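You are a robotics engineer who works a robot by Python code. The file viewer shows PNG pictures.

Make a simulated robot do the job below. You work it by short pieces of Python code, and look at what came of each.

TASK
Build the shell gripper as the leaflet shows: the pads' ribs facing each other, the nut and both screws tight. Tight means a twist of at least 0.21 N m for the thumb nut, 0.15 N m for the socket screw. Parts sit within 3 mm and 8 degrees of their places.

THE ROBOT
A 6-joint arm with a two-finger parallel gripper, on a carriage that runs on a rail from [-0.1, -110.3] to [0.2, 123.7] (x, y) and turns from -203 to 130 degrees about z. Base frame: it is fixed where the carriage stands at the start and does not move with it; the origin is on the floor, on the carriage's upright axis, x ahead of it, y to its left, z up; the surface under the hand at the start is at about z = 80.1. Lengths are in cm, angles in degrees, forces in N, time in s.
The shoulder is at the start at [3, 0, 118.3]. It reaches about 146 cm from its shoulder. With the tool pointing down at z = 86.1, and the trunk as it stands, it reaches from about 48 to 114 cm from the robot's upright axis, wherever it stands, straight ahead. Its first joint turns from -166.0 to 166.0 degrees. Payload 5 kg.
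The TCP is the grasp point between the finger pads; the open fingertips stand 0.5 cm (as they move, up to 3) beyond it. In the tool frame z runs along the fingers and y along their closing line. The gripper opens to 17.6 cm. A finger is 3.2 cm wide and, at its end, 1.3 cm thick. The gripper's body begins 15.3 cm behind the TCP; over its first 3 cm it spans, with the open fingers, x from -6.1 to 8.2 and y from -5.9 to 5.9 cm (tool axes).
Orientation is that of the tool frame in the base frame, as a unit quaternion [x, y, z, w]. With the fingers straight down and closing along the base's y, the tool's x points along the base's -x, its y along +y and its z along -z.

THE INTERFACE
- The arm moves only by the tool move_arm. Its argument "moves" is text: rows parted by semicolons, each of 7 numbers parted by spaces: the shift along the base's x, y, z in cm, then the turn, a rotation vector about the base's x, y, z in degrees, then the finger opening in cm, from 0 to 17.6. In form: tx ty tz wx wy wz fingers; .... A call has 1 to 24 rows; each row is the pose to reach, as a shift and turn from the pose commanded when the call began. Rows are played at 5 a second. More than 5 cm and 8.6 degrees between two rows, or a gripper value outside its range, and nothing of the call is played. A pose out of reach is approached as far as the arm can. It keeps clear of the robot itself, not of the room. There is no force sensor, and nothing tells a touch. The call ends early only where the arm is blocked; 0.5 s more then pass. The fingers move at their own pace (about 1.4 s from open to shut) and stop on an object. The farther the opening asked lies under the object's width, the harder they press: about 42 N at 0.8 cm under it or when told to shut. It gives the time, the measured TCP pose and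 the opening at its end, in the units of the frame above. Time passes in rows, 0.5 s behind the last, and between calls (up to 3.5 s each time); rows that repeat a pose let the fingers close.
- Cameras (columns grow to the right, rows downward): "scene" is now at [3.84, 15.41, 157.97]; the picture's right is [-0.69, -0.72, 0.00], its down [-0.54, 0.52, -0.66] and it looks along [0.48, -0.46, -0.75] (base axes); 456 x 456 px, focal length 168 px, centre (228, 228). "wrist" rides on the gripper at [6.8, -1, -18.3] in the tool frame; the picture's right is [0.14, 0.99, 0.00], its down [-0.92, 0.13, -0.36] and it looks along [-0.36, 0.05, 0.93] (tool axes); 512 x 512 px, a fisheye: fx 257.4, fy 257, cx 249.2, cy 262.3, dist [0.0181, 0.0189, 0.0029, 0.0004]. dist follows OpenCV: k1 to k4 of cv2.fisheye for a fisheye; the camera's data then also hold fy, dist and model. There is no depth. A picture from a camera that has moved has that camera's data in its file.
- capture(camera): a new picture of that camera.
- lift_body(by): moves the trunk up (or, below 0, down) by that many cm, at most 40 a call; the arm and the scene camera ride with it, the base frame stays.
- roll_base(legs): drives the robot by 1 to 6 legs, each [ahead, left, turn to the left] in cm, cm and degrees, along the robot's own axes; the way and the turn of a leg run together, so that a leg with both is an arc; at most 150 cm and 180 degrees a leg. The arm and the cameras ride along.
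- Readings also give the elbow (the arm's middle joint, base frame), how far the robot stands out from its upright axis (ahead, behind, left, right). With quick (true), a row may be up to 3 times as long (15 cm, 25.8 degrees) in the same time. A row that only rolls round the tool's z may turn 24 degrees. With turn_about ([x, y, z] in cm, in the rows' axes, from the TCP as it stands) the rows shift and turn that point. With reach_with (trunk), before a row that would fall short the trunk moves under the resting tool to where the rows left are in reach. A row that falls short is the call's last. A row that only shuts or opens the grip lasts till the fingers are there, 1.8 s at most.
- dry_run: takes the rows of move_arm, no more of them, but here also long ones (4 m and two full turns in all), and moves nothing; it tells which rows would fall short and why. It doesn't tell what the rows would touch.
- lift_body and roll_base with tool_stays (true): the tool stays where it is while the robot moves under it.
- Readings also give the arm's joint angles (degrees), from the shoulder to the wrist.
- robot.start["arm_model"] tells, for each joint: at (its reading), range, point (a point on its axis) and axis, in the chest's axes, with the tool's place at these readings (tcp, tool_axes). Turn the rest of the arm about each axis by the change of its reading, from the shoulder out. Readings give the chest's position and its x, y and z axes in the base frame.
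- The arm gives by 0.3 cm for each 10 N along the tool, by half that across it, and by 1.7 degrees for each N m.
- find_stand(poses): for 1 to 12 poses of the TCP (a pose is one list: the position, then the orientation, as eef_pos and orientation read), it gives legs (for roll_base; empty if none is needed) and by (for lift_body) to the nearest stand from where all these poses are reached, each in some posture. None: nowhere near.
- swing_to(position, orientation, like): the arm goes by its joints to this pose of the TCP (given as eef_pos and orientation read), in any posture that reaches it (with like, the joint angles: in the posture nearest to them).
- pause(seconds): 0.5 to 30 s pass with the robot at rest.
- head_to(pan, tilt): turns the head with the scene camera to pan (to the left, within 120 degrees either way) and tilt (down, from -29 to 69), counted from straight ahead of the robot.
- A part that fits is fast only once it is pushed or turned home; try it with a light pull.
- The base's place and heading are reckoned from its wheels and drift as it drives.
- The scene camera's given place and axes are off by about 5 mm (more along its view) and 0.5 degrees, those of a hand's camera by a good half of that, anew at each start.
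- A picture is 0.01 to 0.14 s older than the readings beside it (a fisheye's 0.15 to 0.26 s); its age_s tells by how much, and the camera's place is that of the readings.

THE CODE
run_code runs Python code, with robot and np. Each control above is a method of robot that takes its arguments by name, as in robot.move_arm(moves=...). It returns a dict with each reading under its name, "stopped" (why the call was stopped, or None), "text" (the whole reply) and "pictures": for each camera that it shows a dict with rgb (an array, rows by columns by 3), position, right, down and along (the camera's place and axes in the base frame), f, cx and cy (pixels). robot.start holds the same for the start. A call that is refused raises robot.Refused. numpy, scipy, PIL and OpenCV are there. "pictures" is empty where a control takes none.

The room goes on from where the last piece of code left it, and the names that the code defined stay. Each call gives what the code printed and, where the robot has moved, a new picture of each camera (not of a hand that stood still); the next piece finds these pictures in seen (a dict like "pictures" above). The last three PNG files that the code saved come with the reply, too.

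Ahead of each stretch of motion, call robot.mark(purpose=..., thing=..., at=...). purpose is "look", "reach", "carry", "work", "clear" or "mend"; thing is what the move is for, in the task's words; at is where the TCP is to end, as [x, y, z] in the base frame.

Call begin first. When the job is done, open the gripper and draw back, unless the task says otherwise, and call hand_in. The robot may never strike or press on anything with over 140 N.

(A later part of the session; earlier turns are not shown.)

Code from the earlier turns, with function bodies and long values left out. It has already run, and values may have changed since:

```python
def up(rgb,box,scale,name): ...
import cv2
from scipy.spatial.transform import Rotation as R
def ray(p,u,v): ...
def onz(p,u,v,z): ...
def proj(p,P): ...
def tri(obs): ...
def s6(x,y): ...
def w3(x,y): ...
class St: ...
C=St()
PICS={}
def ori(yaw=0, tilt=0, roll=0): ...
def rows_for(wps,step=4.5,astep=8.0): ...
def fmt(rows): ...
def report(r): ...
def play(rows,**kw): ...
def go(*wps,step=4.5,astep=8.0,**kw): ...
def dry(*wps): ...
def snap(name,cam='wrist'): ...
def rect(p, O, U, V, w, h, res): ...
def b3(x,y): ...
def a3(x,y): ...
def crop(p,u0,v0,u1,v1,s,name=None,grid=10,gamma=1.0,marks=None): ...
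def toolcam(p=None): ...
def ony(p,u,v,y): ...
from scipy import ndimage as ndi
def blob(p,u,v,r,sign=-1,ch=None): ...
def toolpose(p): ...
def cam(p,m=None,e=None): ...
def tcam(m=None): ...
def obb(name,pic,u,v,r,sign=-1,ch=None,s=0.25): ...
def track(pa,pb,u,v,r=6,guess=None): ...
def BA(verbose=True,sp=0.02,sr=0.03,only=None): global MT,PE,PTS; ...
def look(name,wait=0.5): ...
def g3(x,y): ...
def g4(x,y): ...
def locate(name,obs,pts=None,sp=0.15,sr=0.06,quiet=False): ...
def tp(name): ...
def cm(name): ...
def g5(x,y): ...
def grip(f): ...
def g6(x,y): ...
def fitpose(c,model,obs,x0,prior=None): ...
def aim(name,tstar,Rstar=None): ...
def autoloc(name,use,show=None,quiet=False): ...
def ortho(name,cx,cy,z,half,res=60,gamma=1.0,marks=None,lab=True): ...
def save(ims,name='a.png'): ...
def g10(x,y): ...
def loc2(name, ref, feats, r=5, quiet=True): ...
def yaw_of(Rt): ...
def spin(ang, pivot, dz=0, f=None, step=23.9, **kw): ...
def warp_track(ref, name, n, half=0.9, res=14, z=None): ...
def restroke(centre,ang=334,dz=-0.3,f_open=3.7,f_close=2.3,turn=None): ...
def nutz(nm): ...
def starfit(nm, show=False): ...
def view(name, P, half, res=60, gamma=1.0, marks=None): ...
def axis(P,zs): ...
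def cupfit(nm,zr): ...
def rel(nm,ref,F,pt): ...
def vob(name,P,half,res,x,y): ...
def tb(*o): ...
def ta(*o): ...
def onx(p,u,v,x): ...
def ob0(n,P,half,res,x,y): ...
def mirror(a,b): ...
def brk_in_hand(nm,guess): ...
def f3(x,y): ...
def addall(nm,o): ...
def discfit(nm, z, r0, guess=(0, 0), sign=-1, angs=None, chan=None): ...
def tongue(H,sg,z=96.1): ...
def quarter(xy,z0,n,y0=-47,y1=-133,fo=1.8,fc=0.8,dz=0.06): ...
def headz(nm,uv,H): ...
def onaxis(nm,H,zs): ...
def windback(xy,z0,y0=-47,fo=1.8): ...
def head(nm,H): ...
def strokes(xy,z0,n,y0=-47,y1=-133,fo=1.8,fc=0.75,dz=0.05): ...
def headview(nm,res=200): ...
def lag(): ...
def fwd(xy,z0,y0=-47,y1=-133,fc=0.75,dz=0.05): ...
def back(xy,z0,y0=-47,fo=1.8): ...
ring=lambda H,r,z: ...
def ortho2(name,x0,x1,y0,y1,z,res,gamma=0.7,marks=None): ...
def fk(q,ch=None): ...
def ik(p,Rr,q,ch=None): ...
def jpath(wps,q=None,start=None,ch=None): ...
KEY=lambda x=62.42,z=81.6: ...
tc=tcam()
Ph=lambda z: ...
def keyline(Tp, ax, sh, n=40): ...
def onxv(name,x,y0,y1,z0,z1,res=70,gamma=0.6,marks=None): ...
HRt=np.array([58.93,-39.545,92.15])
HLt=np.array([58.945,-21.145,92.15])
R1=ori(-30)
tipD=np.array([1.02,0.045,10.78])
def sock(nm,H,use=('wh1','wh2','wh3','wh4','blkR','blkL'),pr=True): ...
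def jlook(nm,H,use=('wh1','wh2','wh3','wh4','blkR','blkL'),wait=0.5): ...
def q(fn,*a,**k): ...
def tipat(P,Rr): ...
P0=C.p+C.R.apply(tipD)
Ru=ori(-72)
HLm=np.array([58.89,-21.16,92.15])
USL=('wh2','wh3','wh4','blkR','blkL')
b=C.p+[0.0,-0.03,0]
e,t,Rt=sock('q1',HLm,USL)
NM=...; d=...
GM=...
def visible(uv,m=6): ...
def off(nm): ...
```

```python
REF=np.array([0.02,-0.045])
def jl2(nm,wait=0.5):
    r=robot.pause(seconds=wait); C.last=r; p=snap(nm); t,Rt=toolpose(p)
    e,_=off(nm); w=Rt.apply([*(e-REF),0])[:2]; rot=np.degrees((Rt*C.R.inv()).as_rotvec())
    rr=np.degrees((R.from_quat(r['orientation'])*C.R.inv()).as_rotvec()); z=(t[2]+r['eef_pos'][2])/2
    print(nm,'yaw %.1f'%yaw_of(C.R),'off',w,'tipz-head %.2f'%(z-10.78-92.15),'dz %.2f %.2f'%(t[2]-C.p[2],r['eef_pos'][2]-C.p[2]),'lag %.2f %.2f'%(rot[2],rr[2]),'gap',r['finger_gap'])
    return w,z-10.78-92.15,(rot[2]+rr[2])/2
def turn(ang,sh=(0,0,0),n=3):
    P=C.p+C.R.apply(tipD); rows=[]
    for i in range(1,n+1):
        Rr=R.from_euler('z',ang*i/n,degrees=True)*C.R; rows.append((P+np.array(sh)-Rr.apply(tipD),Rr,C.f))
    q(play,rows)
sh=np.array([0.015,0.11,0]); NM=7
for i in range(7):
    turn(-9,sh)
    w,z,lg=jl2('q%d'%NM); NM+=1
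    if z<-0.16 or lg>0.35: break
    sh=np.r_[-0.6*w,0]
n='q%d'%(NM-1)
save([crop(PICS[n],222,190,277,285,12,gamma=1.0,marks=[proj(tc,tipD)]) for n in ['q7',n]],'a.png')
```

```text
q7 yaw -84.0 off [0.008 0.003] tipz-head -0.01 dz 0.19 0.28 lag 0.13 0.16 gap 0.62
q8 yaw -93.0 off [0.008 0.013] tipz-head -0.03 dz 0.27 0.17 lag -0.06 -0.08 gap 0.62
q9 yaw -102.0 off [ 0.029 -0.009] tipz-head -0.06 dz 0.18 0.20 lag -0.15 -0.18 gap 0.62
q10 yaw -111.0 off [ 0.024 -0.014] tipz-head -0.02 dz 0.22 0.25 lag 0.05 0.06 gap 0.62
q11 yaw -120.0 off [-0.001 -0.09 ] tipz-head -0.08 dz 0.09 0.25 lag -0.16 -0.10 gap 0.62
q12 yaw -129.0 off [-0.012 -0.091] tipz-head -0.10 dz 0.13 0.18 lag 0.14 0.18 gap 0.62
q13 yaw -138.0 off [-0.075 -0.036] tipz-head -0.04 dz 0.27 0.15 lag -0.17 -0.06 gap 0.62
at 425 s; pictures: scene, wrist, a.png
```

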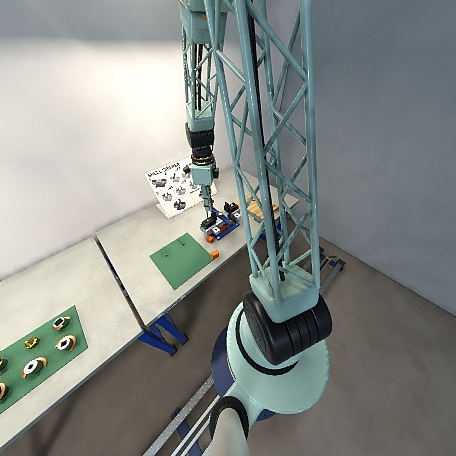

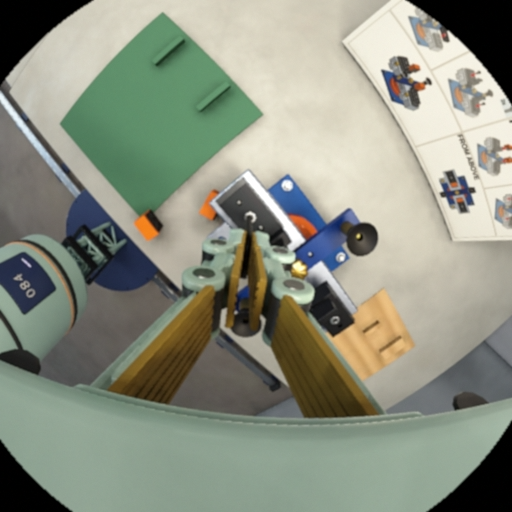

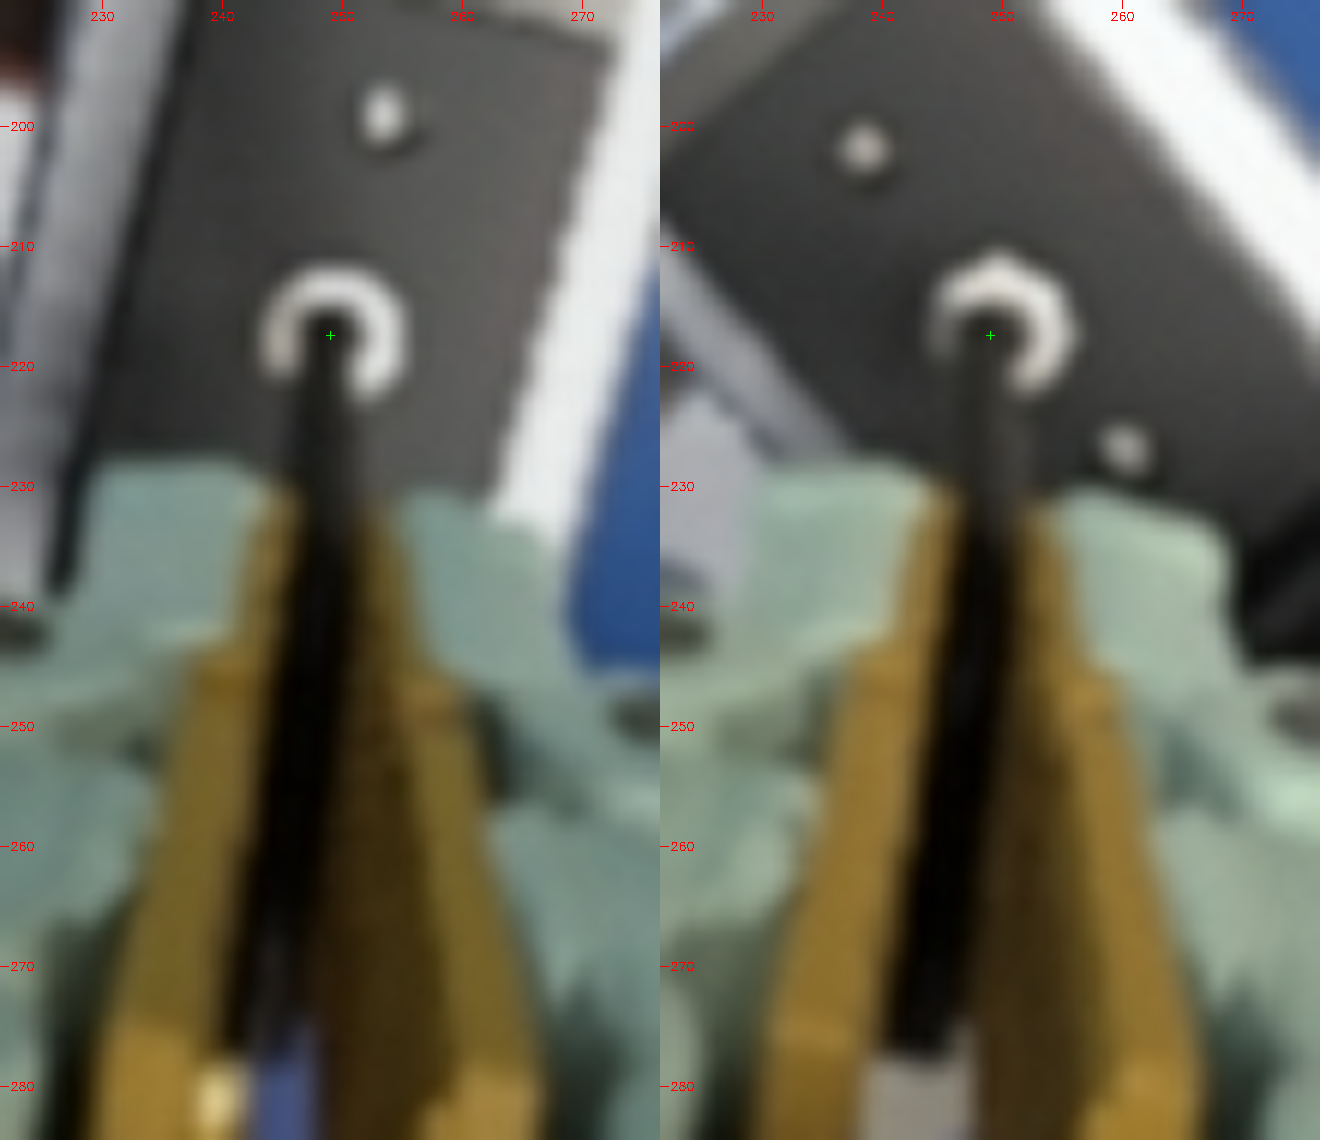

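```python
def offp(nm,zt=None):
    p=PICS[nm]; t,Rt=toolpose(p); c=cam(p); z=(t[2]+p['tcp'][2])/2; c['position']=c['position']+[0,0,z-t[2]]; t=t+[0,0,z-t[2]]
    tip=t+Rt.apply(tipD); out=[]
    for s in (-2,2):
        P=np.array([tip[0],tip[1]+s,90.78]); g=proj(c,P)
        if g[1]>228: continue
        uv=blob(p,*g,3.0,sign=1); out.append(tip[:2]-(onz(c,*uv,90.78)[:2]-[0,s]))
    return out,yaw_of(Rt),Rt
for n in ['m0','m1','m2','m3','m4','m5','m6','m7','m8']+['q%d'%i for i in range(14)]:
    o,yw,Rt=offp(n); m=np.mean(o,0); print(n,'%.0f'%yw,*o,'| disc',off(n)[1],'| pins in tool',Rt.inv().apply([*m,0])[:2])
save([[crop(PICS[n],238,206,260,230,14,gamma=0.7,marks=[proj(tc,tipD)]) for n in r] for r in [['m4','m5','q7','q8','q9'],['q10','q11','q12','q13','q0']]],'a.png')
```

```text
m0 -30 [0.021 0.107] [0.005 0.093] | disc [0.131 0.043] | pins in tool [0.039 0.093]
m1 -30 [ 0.009 -0.037] [ 0.008 -0.04 ] | disc [-0.029 -0.021] | pins in tool [-0.027 -0.029]
m2 -39 [ 0.01  -0.042] [ 0.001 -0.053] | disc [-0.029 -0.021] | pins in tool [-0.034 -0.033]
m3 -48 [ 0.005 -0.097] [ 0.004 -0.101] | disc [ 0.012 -0.065] | pins in tool [-0.076 -0.063]
m4 -57 [0.019 0.015] [0.015 0.01 ] | disc [-0.014  0.01 ] | pins in tool [0.001 0.021]
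m5 -66 [-0.044 -0.056] | disc [-0.057  0.002] | pins in tool [-0.033 -0.063]
m6 -66 [-0.054 -0.031] | disc [-0.091  0.048] | pins in tool [-0.007 -0.062]
m7 -71 [-0.    -0.028] | disc [-0.047  0.047] | pins in tool [-0.026 -0.009]
m8 -73 [ 0.007 -0.03 ] | disc [-0.044  0.049] | pins in tool [-0.031 -0.002]
q0 -30 [0.008 0.062] [-0.    0.05] | disc [ 0.111 -0.011] | pins in tool [0.025 0.05 ]
q1 -30 [-0.071 -0.039] [-0.076 -0.035] | disc [-0.054 -0.034] | pins in tool [ 0.045 -0.069]
q2 -39 [-0.025 -0.112] [-0.054 -0.094] | disc [-0.074 -0.083] | pins in tool [-0.034 -0.105]
q3 -48 [-0.021 -0.083] [-0.064 -0.1  ] | disc [-0.068 -0.069] | pins in tool [-0.039 -0.093]
q4 -57 [-0.058 -0.113] [-0.068 -0.121] | disc [-0.079 -0.106] | pins in tool [-0.064 -0.117]
q5 -66 [-0.067 -0.115] | disc [-0.08  -0.126] | pins in tool [-0.078 -0.108]
q6 -75 [-0.039 -0.098] | disc [-0.014 -0.111] | pins in tool [-0.085 -0.063]
q7 -84 [-0.03   0.009] | disc [-0.039  0.018] | pins in tool [ 0.012 -0.028]
q8 -93 [-0.034  0.029] | disc [-0.036  0.035] | pins in tool [ 0.027 -0.036]
q9 -102 [-0.002  0.021] | disc [-0.01  0.02] | pins in tool [ 0.02  -0.006]
q10 -111 [-0.011  0.008] | disc [-0.011  0.02 ] | pins in tool [ 0.004 -0.013]
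q11 -120 [-0.018 -0.039] | disc [-0.03 -0.05] | pins in tool [-0.043  0.004]
q12 -129 [-0.032 -0.034] | disc [-0.034 -0.047] | pins in tool [-0.046 -0.004]
q13 -138 [-0.127 -0.051] [-0.093  0.   ] | disc [-0.09   0.011] | pins in tool [-0.099 -0.054]
at 425 s; pictures: a.png
```

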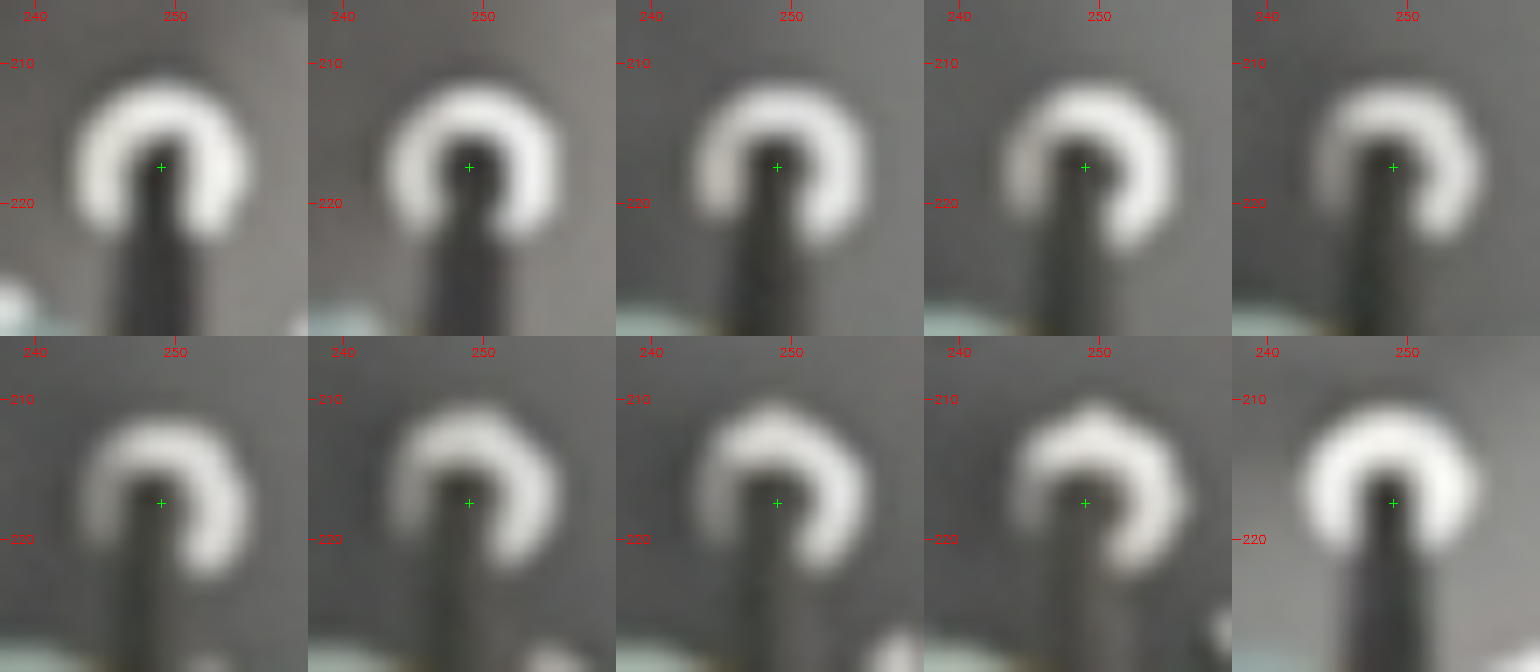

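```python
REFP=np.array([-0.025,-0.03])
def jl3(nm,wait=0.5):
    r=robot.pause(seconds=wait); C.last=r; p=snap(nm); t,Rt=toolpose(p)
    o,yw,_=offp(nm); w=np.mean(o,0)-Rt.apply([*REFP,0])[:2]; rot=np.degrees((Rt*C.R.inv()).as_rotvec())
    rr=np.degrees((R.from_quat(r['orientation'])*C.R.inv()).as_rotvec()); z=(t[2]+r['eef_pos'][2])/2
    print(nm,'yaw %.1f'%yaw_of(C.R),'off',w,'tipz-head %.2f'%(z-10.78-92.15),'dz %.2f %.2f'%(t[2]-C.p[2],r['eef_pos'][2]-C.p[2]),'lag %.2f %.2f'%(rot[2],rr[2]),'gap',r['finger_gap'])
    return w,z-10.78-92.15,(rot[2]+rr[2])/2
def turnd(ang,sh=(0,0,0),n=7,rad=0.1,ph=0):
    P=C.p+C.R.apply(tipD); rows=[]
    for i in range(1,n+1):
        Rr=R.from_euler('z',ang*i/n,degrees=True)*C.R; a=ph+2*np.pi*(i-1)/(n-1); d=rad*np.array([np.cos(a),np.sin(a),0]) if i<n else 0
        rows.append((P+np.array(sh)+d-Rr.apply(tipD),Rr,C.f))
    q(play,rows)
o,yw,Rt=offp('q13'); w=np.mean(o,0)-Rt.apply([*REFP,0])[:2]; print(w)
for i in range(4):
    turnd(-9,np.r_[-0.6*w,0],ph=i*1.3)
    w,z,lg=jl3('q%d'%NM); NM+=1
    if z<-0.16 or lg>0.35: break
n='q%d'%(NM-1)
save([crop(PICS[n],222,190,277,285,12,gamma=0.8,marks=[proj(tc,tipD)]) for n in ['q13',n]],'a.png')
```

```text
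[-0.071 -0.031]
q14 yaw -147.0 off [-0.035  0.065] tipz-head -0.03 dz 0.19 0.26 lag 0.01 0.10 gap 0.62
q15 yaw -156.0 off [0.04 0.07] tipz-head -0.10 dz 0.12 0.19 lag 0.01 0.01 gap 0.62
q16 yaw -165.0 off [0.029 0.03 ] tipz-head -0.01 dz 0.24 0.25 lag -0.11 0.06 gap 0.62
q17 yaw -174.0 off [-0.039  0.006] tipz-head -0.06 dz 0.17 0.21 lag 0.05 0.07 gap 0.62
at 434 s; pictures: scene, wrist, a.png
```

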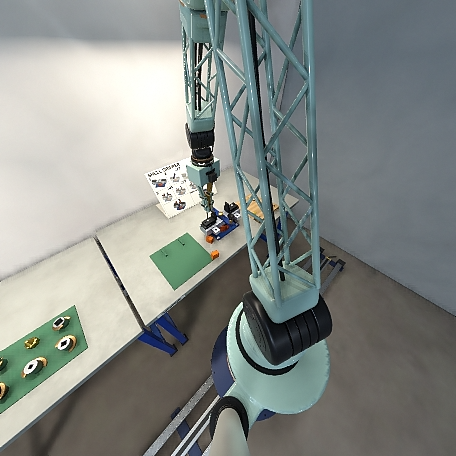

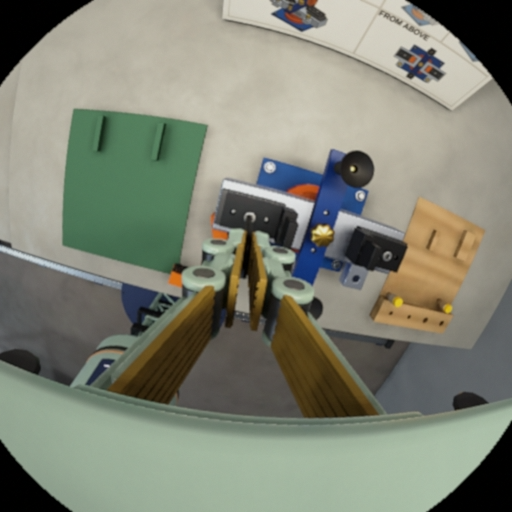

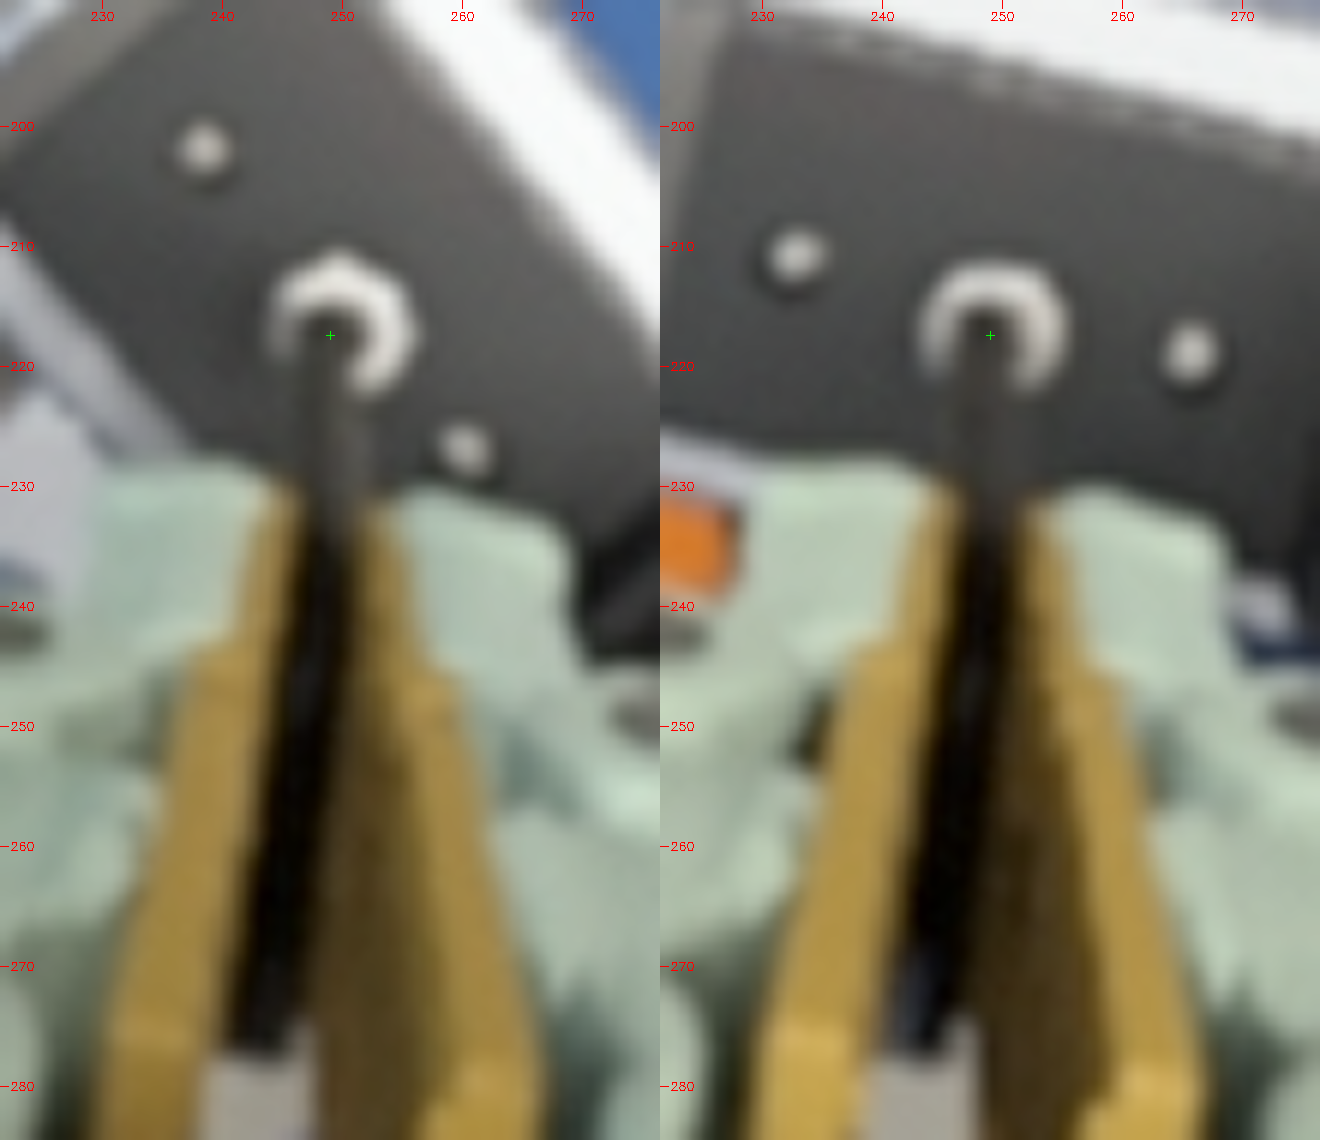

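```python
def sockv(n,H,g=1.6):
    c=cm(n); im=ortho(n,H[0],H[1],92.15,1.0,res=150,gamma=g,lab=True); d=H-c['position']
    cv2.putText(im,'az %.0f'%np.degrees(np.arctan2(d[1],d[0])),(200,40),0,0.45,(0,255,255),1); return im
print([(n,round(float(PICS[n]['tcp'][2]),1),round(yaw_of(toolpose(PICS[n])[1]))) for n in ['g9','g10','h0','h1','h2','h3','h4','i5','i6','j0','j1','j2','j3','j4']])
save([[sockv(n,HRt) for n in ['h0','h1','h2','h3','h4']],[sockv(n,HLt) for n in ['i6','j0','j1','j2','j3']],[sockv(n,H) for n,H in [('k8',HRt),('k9',HRt),('k11',HRt),('q17',HRt),('m8',HLt)]]],'a.png')
```

```text
[('g9', 94.5, -133), ('g10', 94.6, -47), ('h0', 94.5, -47), ('h1', 94.5, -47), ('h2', 94.4, -47), ('h3', 94.3, -47), ('h4', 94.5, -77), ('i5', 94.8, -47), ('i6', 94.8, -131), ('j0', 94.5, -47), ('j1', 94.5, -47), ('j2', 94.5, -133), ('j3', 94.5, -97), ('j4', 95.6, -97)]
at 434 s; pictures: a.png
```

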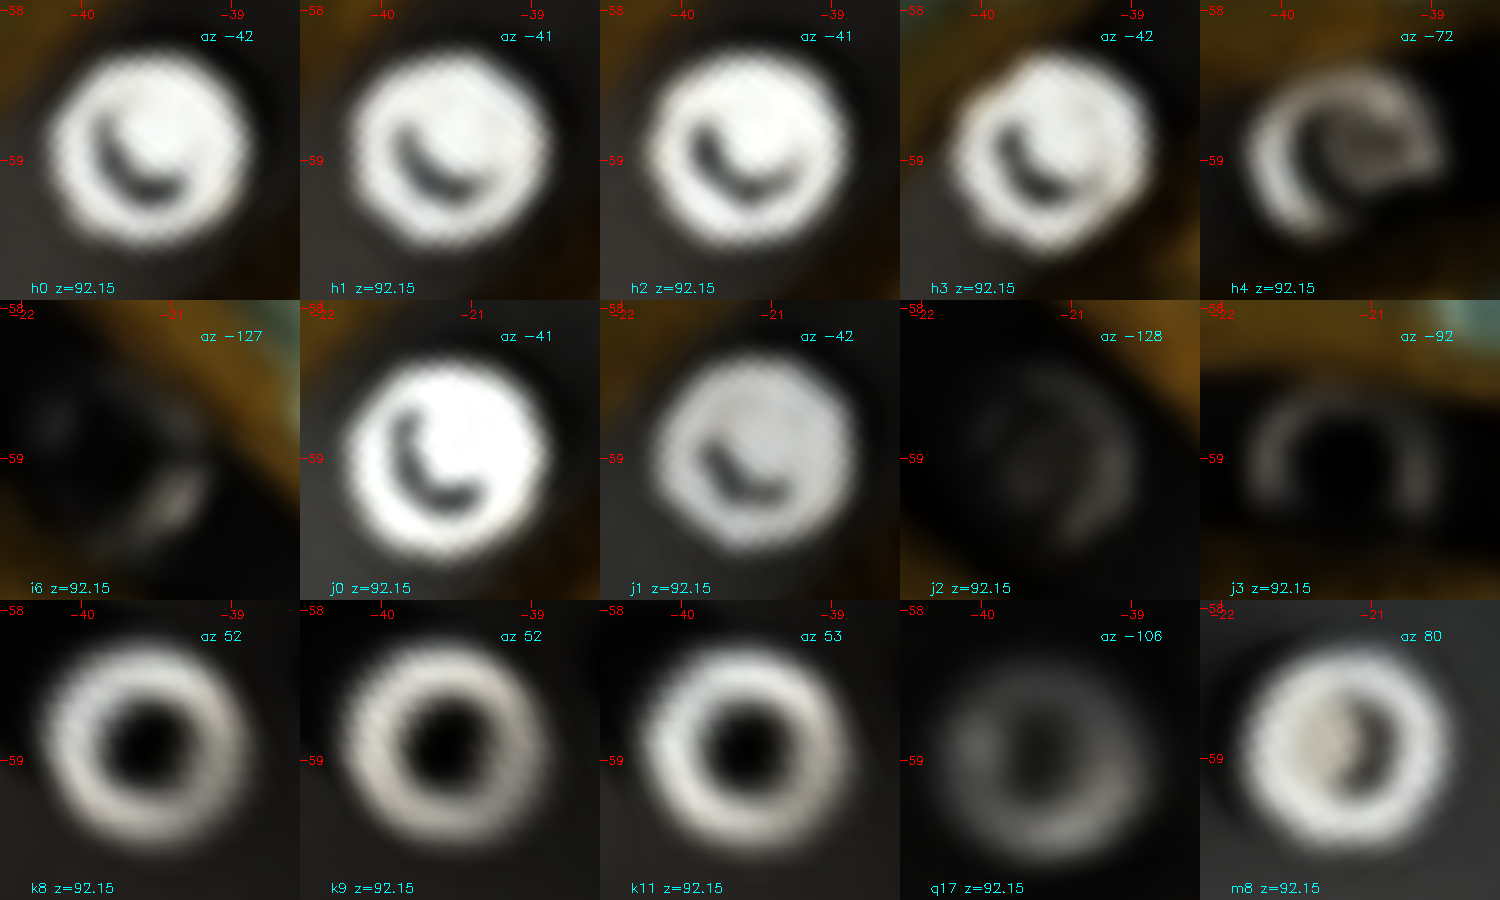

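```python
P0=C.p+C.R.apply(tipD)
q(go,(C.p+[0,0,0.6],))
q(spin,104,tipD)
w,z,lg=jl3('q%d'%NM); NM+=1
P1=C.p+C.R.apply(tipD); print(P0,P1)
def turnz(ang,sh=(0,0,0),n=12,A=0.22,cross=0.05,sg=1):
    P=C.p+C.R.apply(tipD)+np.array(sh); rows=[]
    for i in range(1,n+1):
        Rr=R.from_euler('z',ang*i/n,degrees=True)*C.R
        d=np.array([sg*cross*(2*(i-1)/(n-2)-1),A*np.sin(np.pi/2*i),0]) if i<n else np.zeros(3)
        rows.append((P+Rr.apply(d)-Rr.apply(tipD),Rr,C.f))
    q(play,rows)
q(go,(C.p+np.r_[-0.7*w,-0.6],None,None,0.3))
for i in range(7):
    turnz(-9,np.r_[-0.4*w,0] if i else (0,0,0),sg=(-1)**i)
    w,z,lg=jl3('q%d'%NM); NM+=1
    if z<-0.16 or lg>0.35: break
n='q%d'%(NM-1)
save([crop(PICS[n],222,190,277,285,12,gamma=0.8,marks=[proj(tc,tipD)]) for n in ['q18',n]],'a.png')
```

```text
Traceback (most recent call last):
  File "code136", line 3, in <module>
    q(spin,104,tipD)
    ~^^^^^^^^^^^^^^^
  File "code126", line 9, in q
    with contextlib.redirect_stdout(io.StringIO()): return fn(*a,**k)
                                                           ~~^^^^^^^^
  File "code34", line 10, in spin
    return play(rows,**kw)
  File "code3", line 34, in play
    r=robot.move_arm(moves=fmt(ch),**kw); C.last=r
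Refused: row 1 steps farther than a row can; nothing moved
at 435 s; pictures: scene, wrist
```

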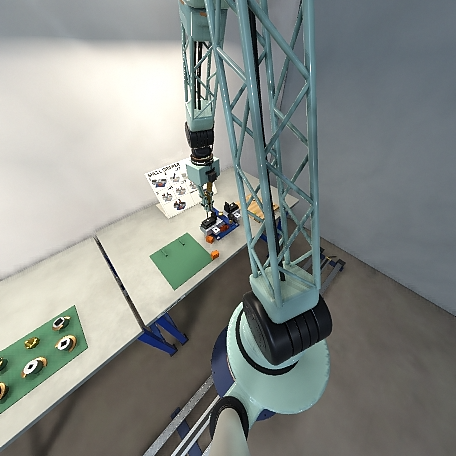

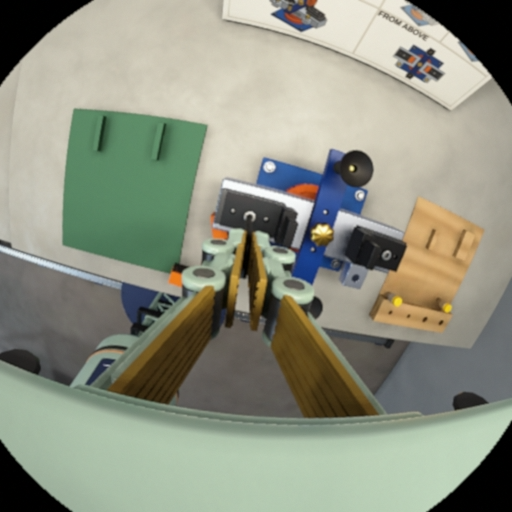

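```python
q(spin,102,tipD,step=8.5)
w,z,lg=jl3('q%d'%NM); NM+=1
P1=C.p+C.R.apply(tipD); print(P0,P1)
def turnz(ang,sh=(0,0,0),n=12,A=0.22,cross=0.05,sg=1):
    P=C.p+C.R.apply(tipD)+np.array(sh); rows=[]
    for i in range(1,n+1):
        Rr=R.from_euler('z',ang*i/n,degrees=True)*C.R
        d=np.array([sg*cross*(2*(i-1)/(n-2)-1),A*np.sin(np.pi/2*i),0]) if i<n else np.zeros(3)
        rows.append((P+Rr.apply(d)-Rr.apply(tipD),Rr,C.f))
    q(play,rows)
q(go,(C.p+np.r_[-0.7*w,-0.6],None,None,0.3))
for i in range(7):
    turnz(-9,np.r_[-0.4*w,0] if i else (0,0,0),sg=(-1)**i)
    w,z,lg=jl3('q%d'%NM); NM+=1
    if z<-0.16 or lg>0.35: break
n='q%d'%(NM-1)
save([crop(PICS[n],222,190,277,285,12,gamma=0.8,marks=[proj(tc,tipD)]) for n in ['q18',n]],'a.png')
```

```text
q18 yaw -72.0 off [-0.053  0.112] tipz-head 0.47 dz 0.08 0.16 lag -0.35 -0.18 gap 0.62
[ 58.949 -21.132  91.9  ] [ 58.949 -21.132  92.5  ]
q19 yaw -81.0 off [-0.06   0.056] tipz-head -0.02 dz 0.22 0.24 lag -0.28 -0.24 gap 0.62
q20 yaw -90.0 off [-0.003 -0.007] tipz-head -0.13 dz 0.15 0.08 lag 0.18 0.16 gap 0.62
q21 yaw -99.0 off [ 0.023 -0.003] tipz-head -0.23 dz -0.03 0.07 lag 0.18 0.33 gap 0.62
at 449 s; pictures: scene, wrist, a.png
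```

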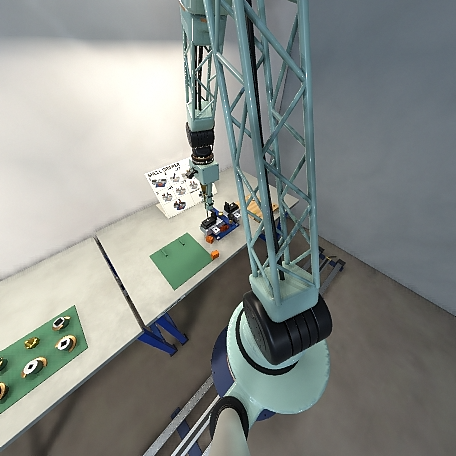

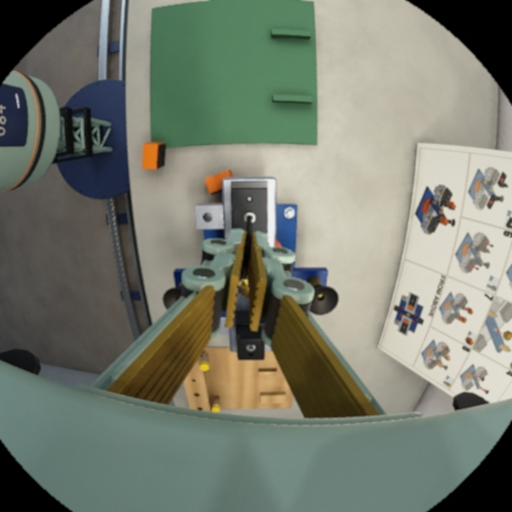

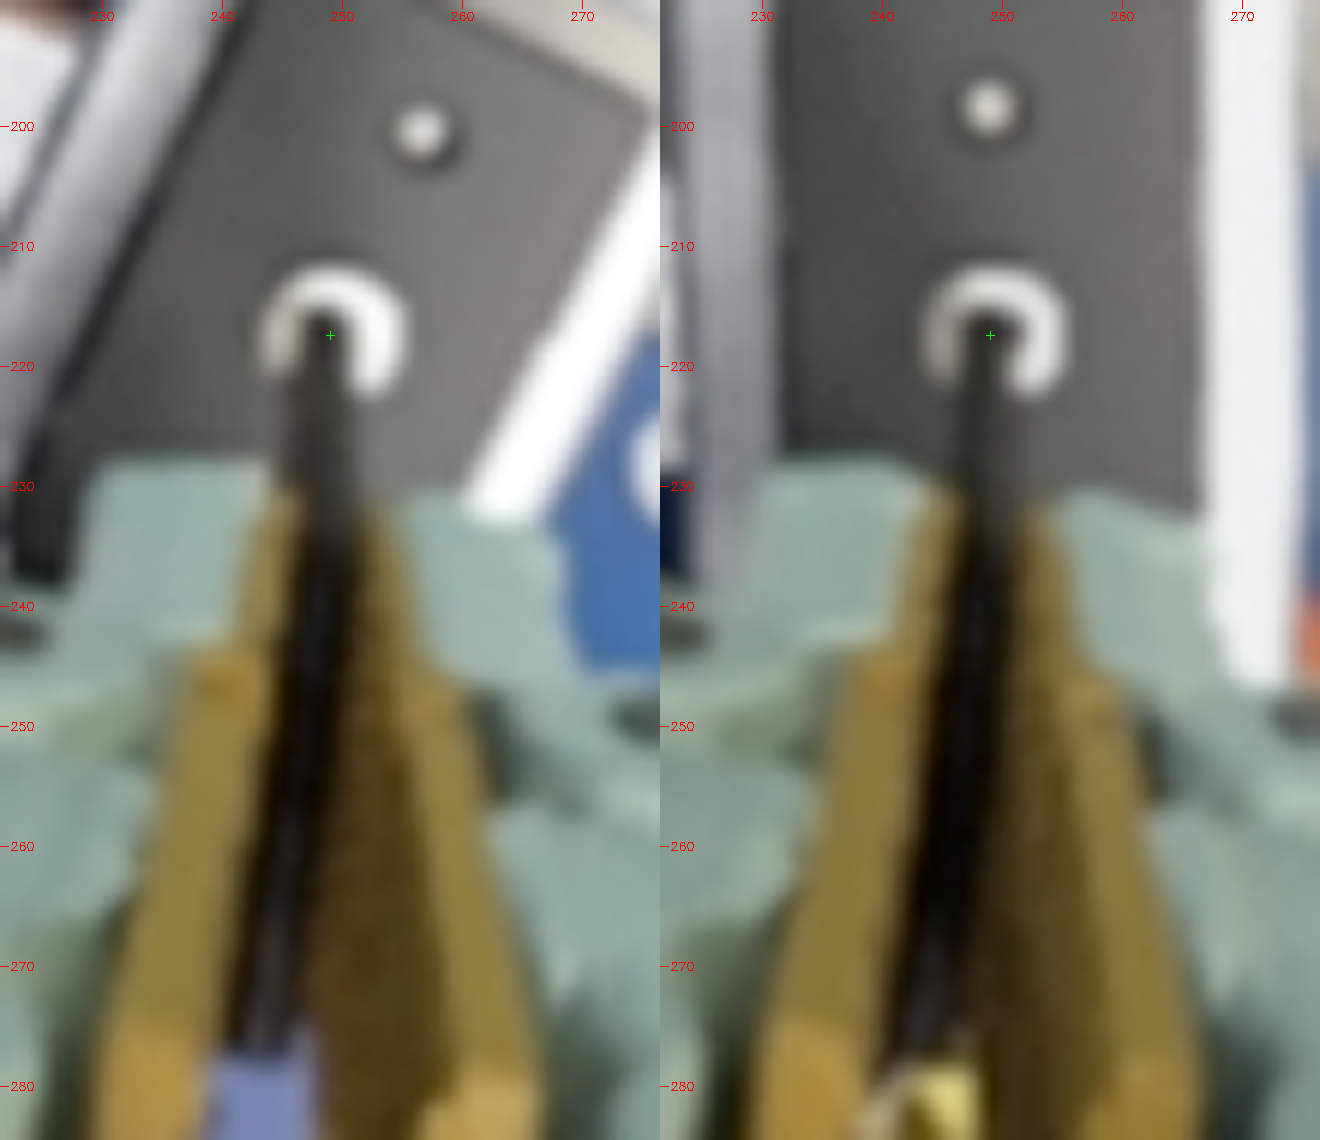

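```python
q(go,(C.p+[0,0,-0.38],None,None,0.2))
w,z,lg=jl3('q%d'%NM); NM+=1
for i in range(6):
    if lg>0.62: break
    turn(-4 if lg<0.45 else -3,n=2)
    w,z,lg=jl3('q%d'%NM); NM+=1
n='q%d'%(NM-1)
save([crop(PICS[n],222,190,277,285,12,gamma=0.8,marks=[proj(tc,tipD)]) for n in ['q22',n]],'a.png')
```

```text
q22 yaw -99.0 off [ 0.016 -0.015] tipz-head -0.55 dz 0.08 0.08 lag 0.29 0.33 gap 0.62
q23 yaw -103.0 off [ 0.033 -0.015] tipz-head -0.49 dz 0.11 0.16 lag 0.01 0.18 gap 0.62
q24 yaw -107.0 off [ 0.047 -0.041] tipz-head -0.55 dz 0.04 0.11 lag 0.43 0.58 gap 0.62
q25 yaw -110.0 off [ 0.046 -0.035] tipz-head -0.59 dz -0.01 0.09 lag 0.17 0.05 gap 0.62
q26 yaw -114.0 off [ 0.062 -0.037] tipz-head -0.61 dz -0.04 0.08 lag -0.03 0.08 gap 0.62
q27 yaw -118.0 off [ 0.052 -0.045] tipz-head -0.59 dz 0.02 0.07 lag 0.19 0.26 gap 0.62
q28 yaw -122.0 off [ 0.026 -0.043] tipz-head -0.55 dz 0.09 0.07 lag 0.10 0.05 gap 0.62
at 457 s; pictures: scene, wrist, a.png
```

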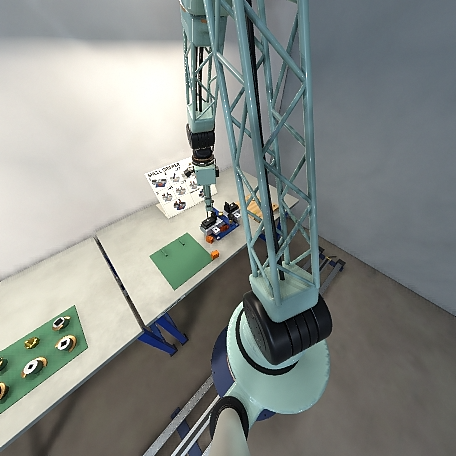

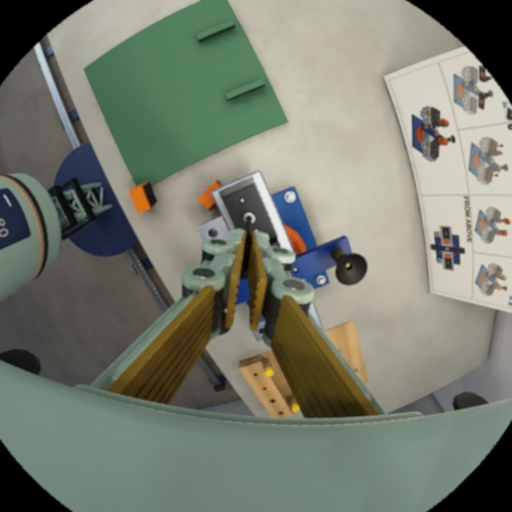

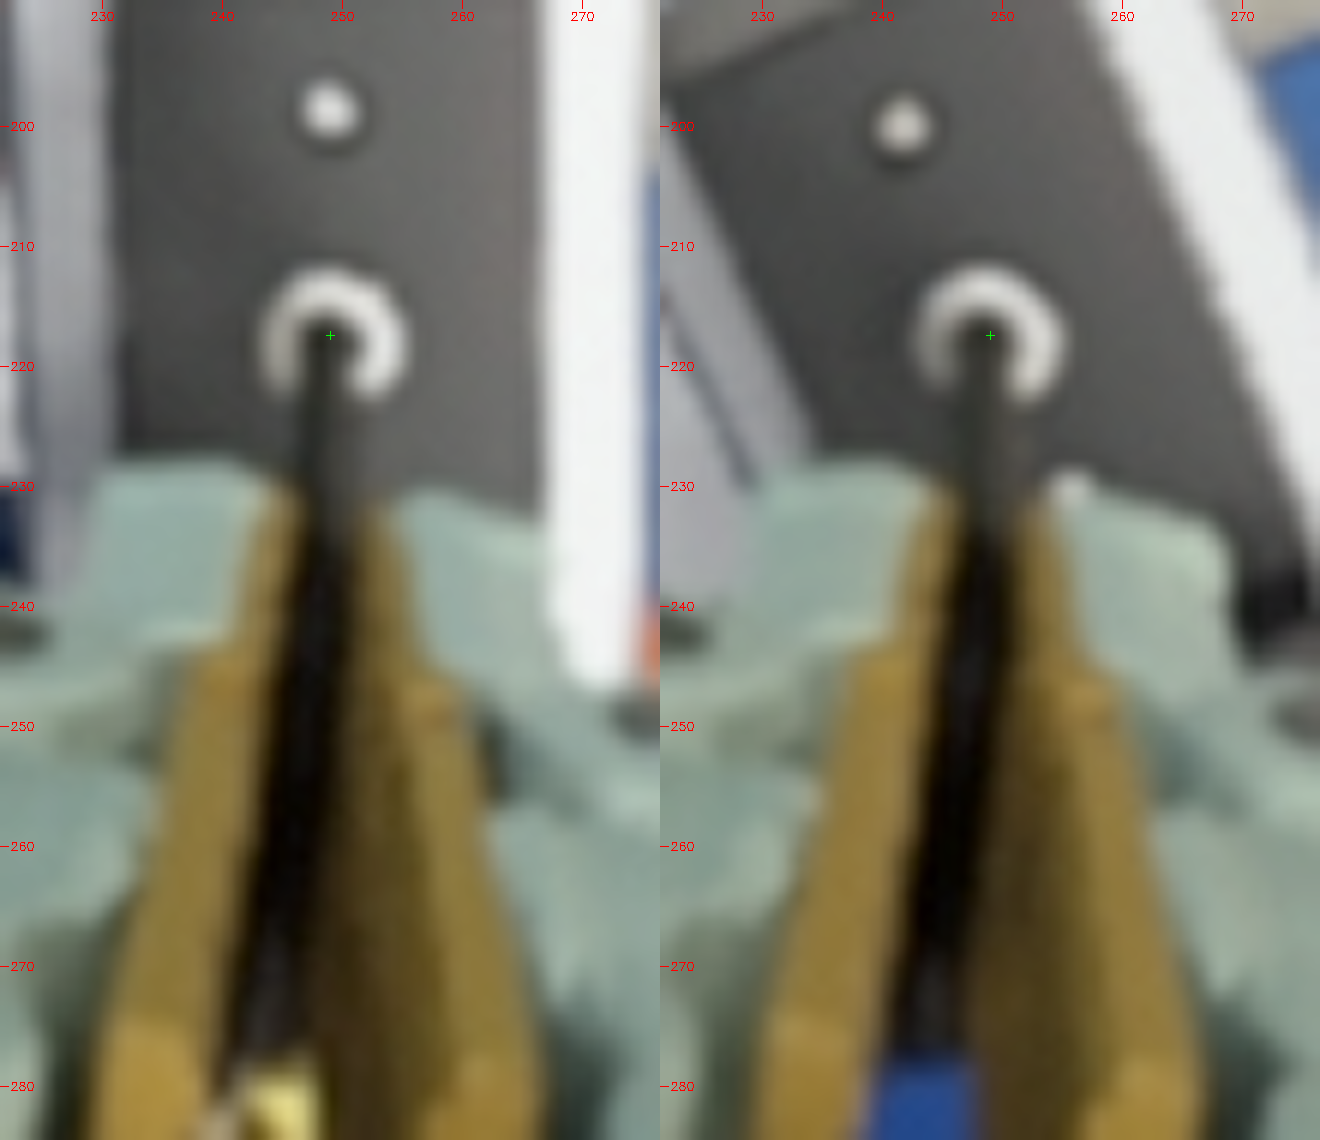

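```python
NS=['k12','m0','m4','m5','m6','m7','m8','q0','q9','q17','q18','q19','q20','q21','q22','q23','q24','q25','q26','q27','q28']
rows=[]
for n in NS:
    g=PICS[n]['rgb'].astype(float); y=g[...,0]-g[...,2]*0.8
    # profile across the short leg, following its slant
    prof=np.mean([ndi.map_coordinates(y,[np.full(81,v),np.linspace(-10,10,81)+244.2-0.15*(v-268)],order=1) for v in range(262,273)],0)
    x=np.linspace(-10,10,81); lo=prof[32:48].min(); L=prof[8:24].max(); Rr_=prof[60:72].mean()
    a=np.interp(-(lo+L)/2,-prof[16:38],x[16:38]); b_=np.interp((lo+Rr_)/2,prof[42:68],x[42:68])
    print(n,'left edge %.2f right edge %.2f'%(a,b_),'levels %.0f %.0f %.0f'%(L,lo,Rr_))
ims=[crop(PICS[n],232,255,258,285,9,gamma=0.55) for n in NS]
for im,n in zip(ims,NS): cv2.putText(im,n,(150,260),0,0.7,(0,255,0),2)
save([ims[:7],ims[7:14],ims[14:21]],'a.png')
```

```text
k12 left edge -3.26 right edge 3.67 levels 71 8 29
m0 left edge -3.34 right edge 3.42 levels 70 9 36
m4 left edge -3.29 right edge 3.48 levels 81 9 32
m5 left edge -3.37 right edge 3.29 levels 85 9 37
m6 left edge -3.35 right edge 3.40 levels 83 8 35
m7 left edge -3.26 right edge 3.55 levels 88 9 41
m8 left edge -3.14 right edge 3.49 levels 86 7 40
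q0 left edge -3.54 right edge 2.96 levels 72 12 41
q9 left edge -3.45 right edge 3.66 levels 84 6 29
q17 left edge -3.72 right edge 3.40 levels 121 1 29
q18 left edge -3.66 right edge 3.26 levels 90 10 44
q19 left edge -3.61 right edge 3.49 levels 85 8 40
q20 left edge -3.68 right edge 3.74 levels 87 9 41
q21 left edge -3.49 right edge 3.58 levels 86 5 33
q22 left edge -3.54 right edge 3.76 levels 87 6 33
q23 left edge -3.43 right edge 3.60 levels 91 5 33
q24 left edge -3.47 right edge 3.44 levels 92 6 34
q25 left edge -3.42 right edge 3.50 levels 94 6 38
q26 left edge -3.42 right edge 3.28 levels 101 6 40
q27 left edge -3.42 right edge 3.38 levels 93 5 35
q28 left edge -3.41 right edge 3.36 levels 92 4 36
at 457 s; pictures: a.png
```

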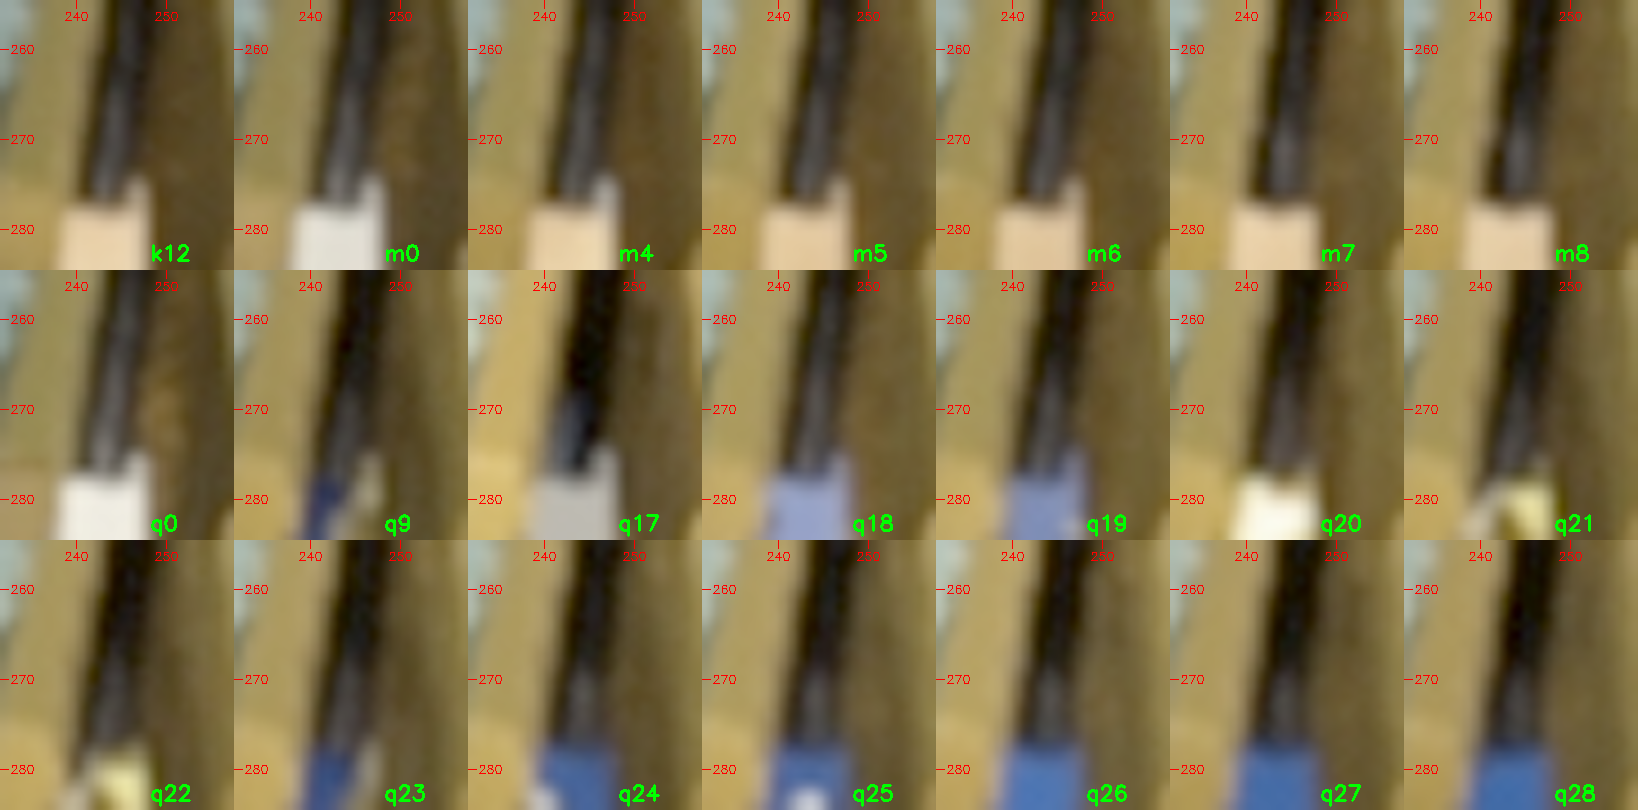

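```python
hist=[]
for i in range(7):
    turn(-6 if (not hist or hist[-1]<0.4) else -3,n=2)
    w,z,lg=jl3('q%d'%NM); NM+=1; hist.append(lg)
    if lg>0.62: break
n='q%d'%(NM-1)
save([crop(PICS[n],222,190,277,285,12,gamma=0.8,marks=[proj(tc,tipD)]) for n in ['q28',n]],'a.png')
```

```text
q29 yaw -128.0 off [ 0.018 -0.054] tipz-head -0.59 dz -0.00 0.08 lag 0.30 0.31 gap 0.62
q30 yaw -134.0 off [ 0.019 -0.082] tipz-head -0.61 dz 0.02 0.02 lag 0.43 0.41 gap 0.62
q31 yaw -137.0 off [-0.005 -0.048] tipz-head -0.53 dz 0.15 0.04 lag 0.23 0.33 gap 0.62
q32 yaw -143.0 off [-0.01  -0.059] tipz-head -0.55 dz -0.00 0.16 lag 0.63 0.70 gap 0.62
at 462 s; pictures: scene, wrist, a.png
```

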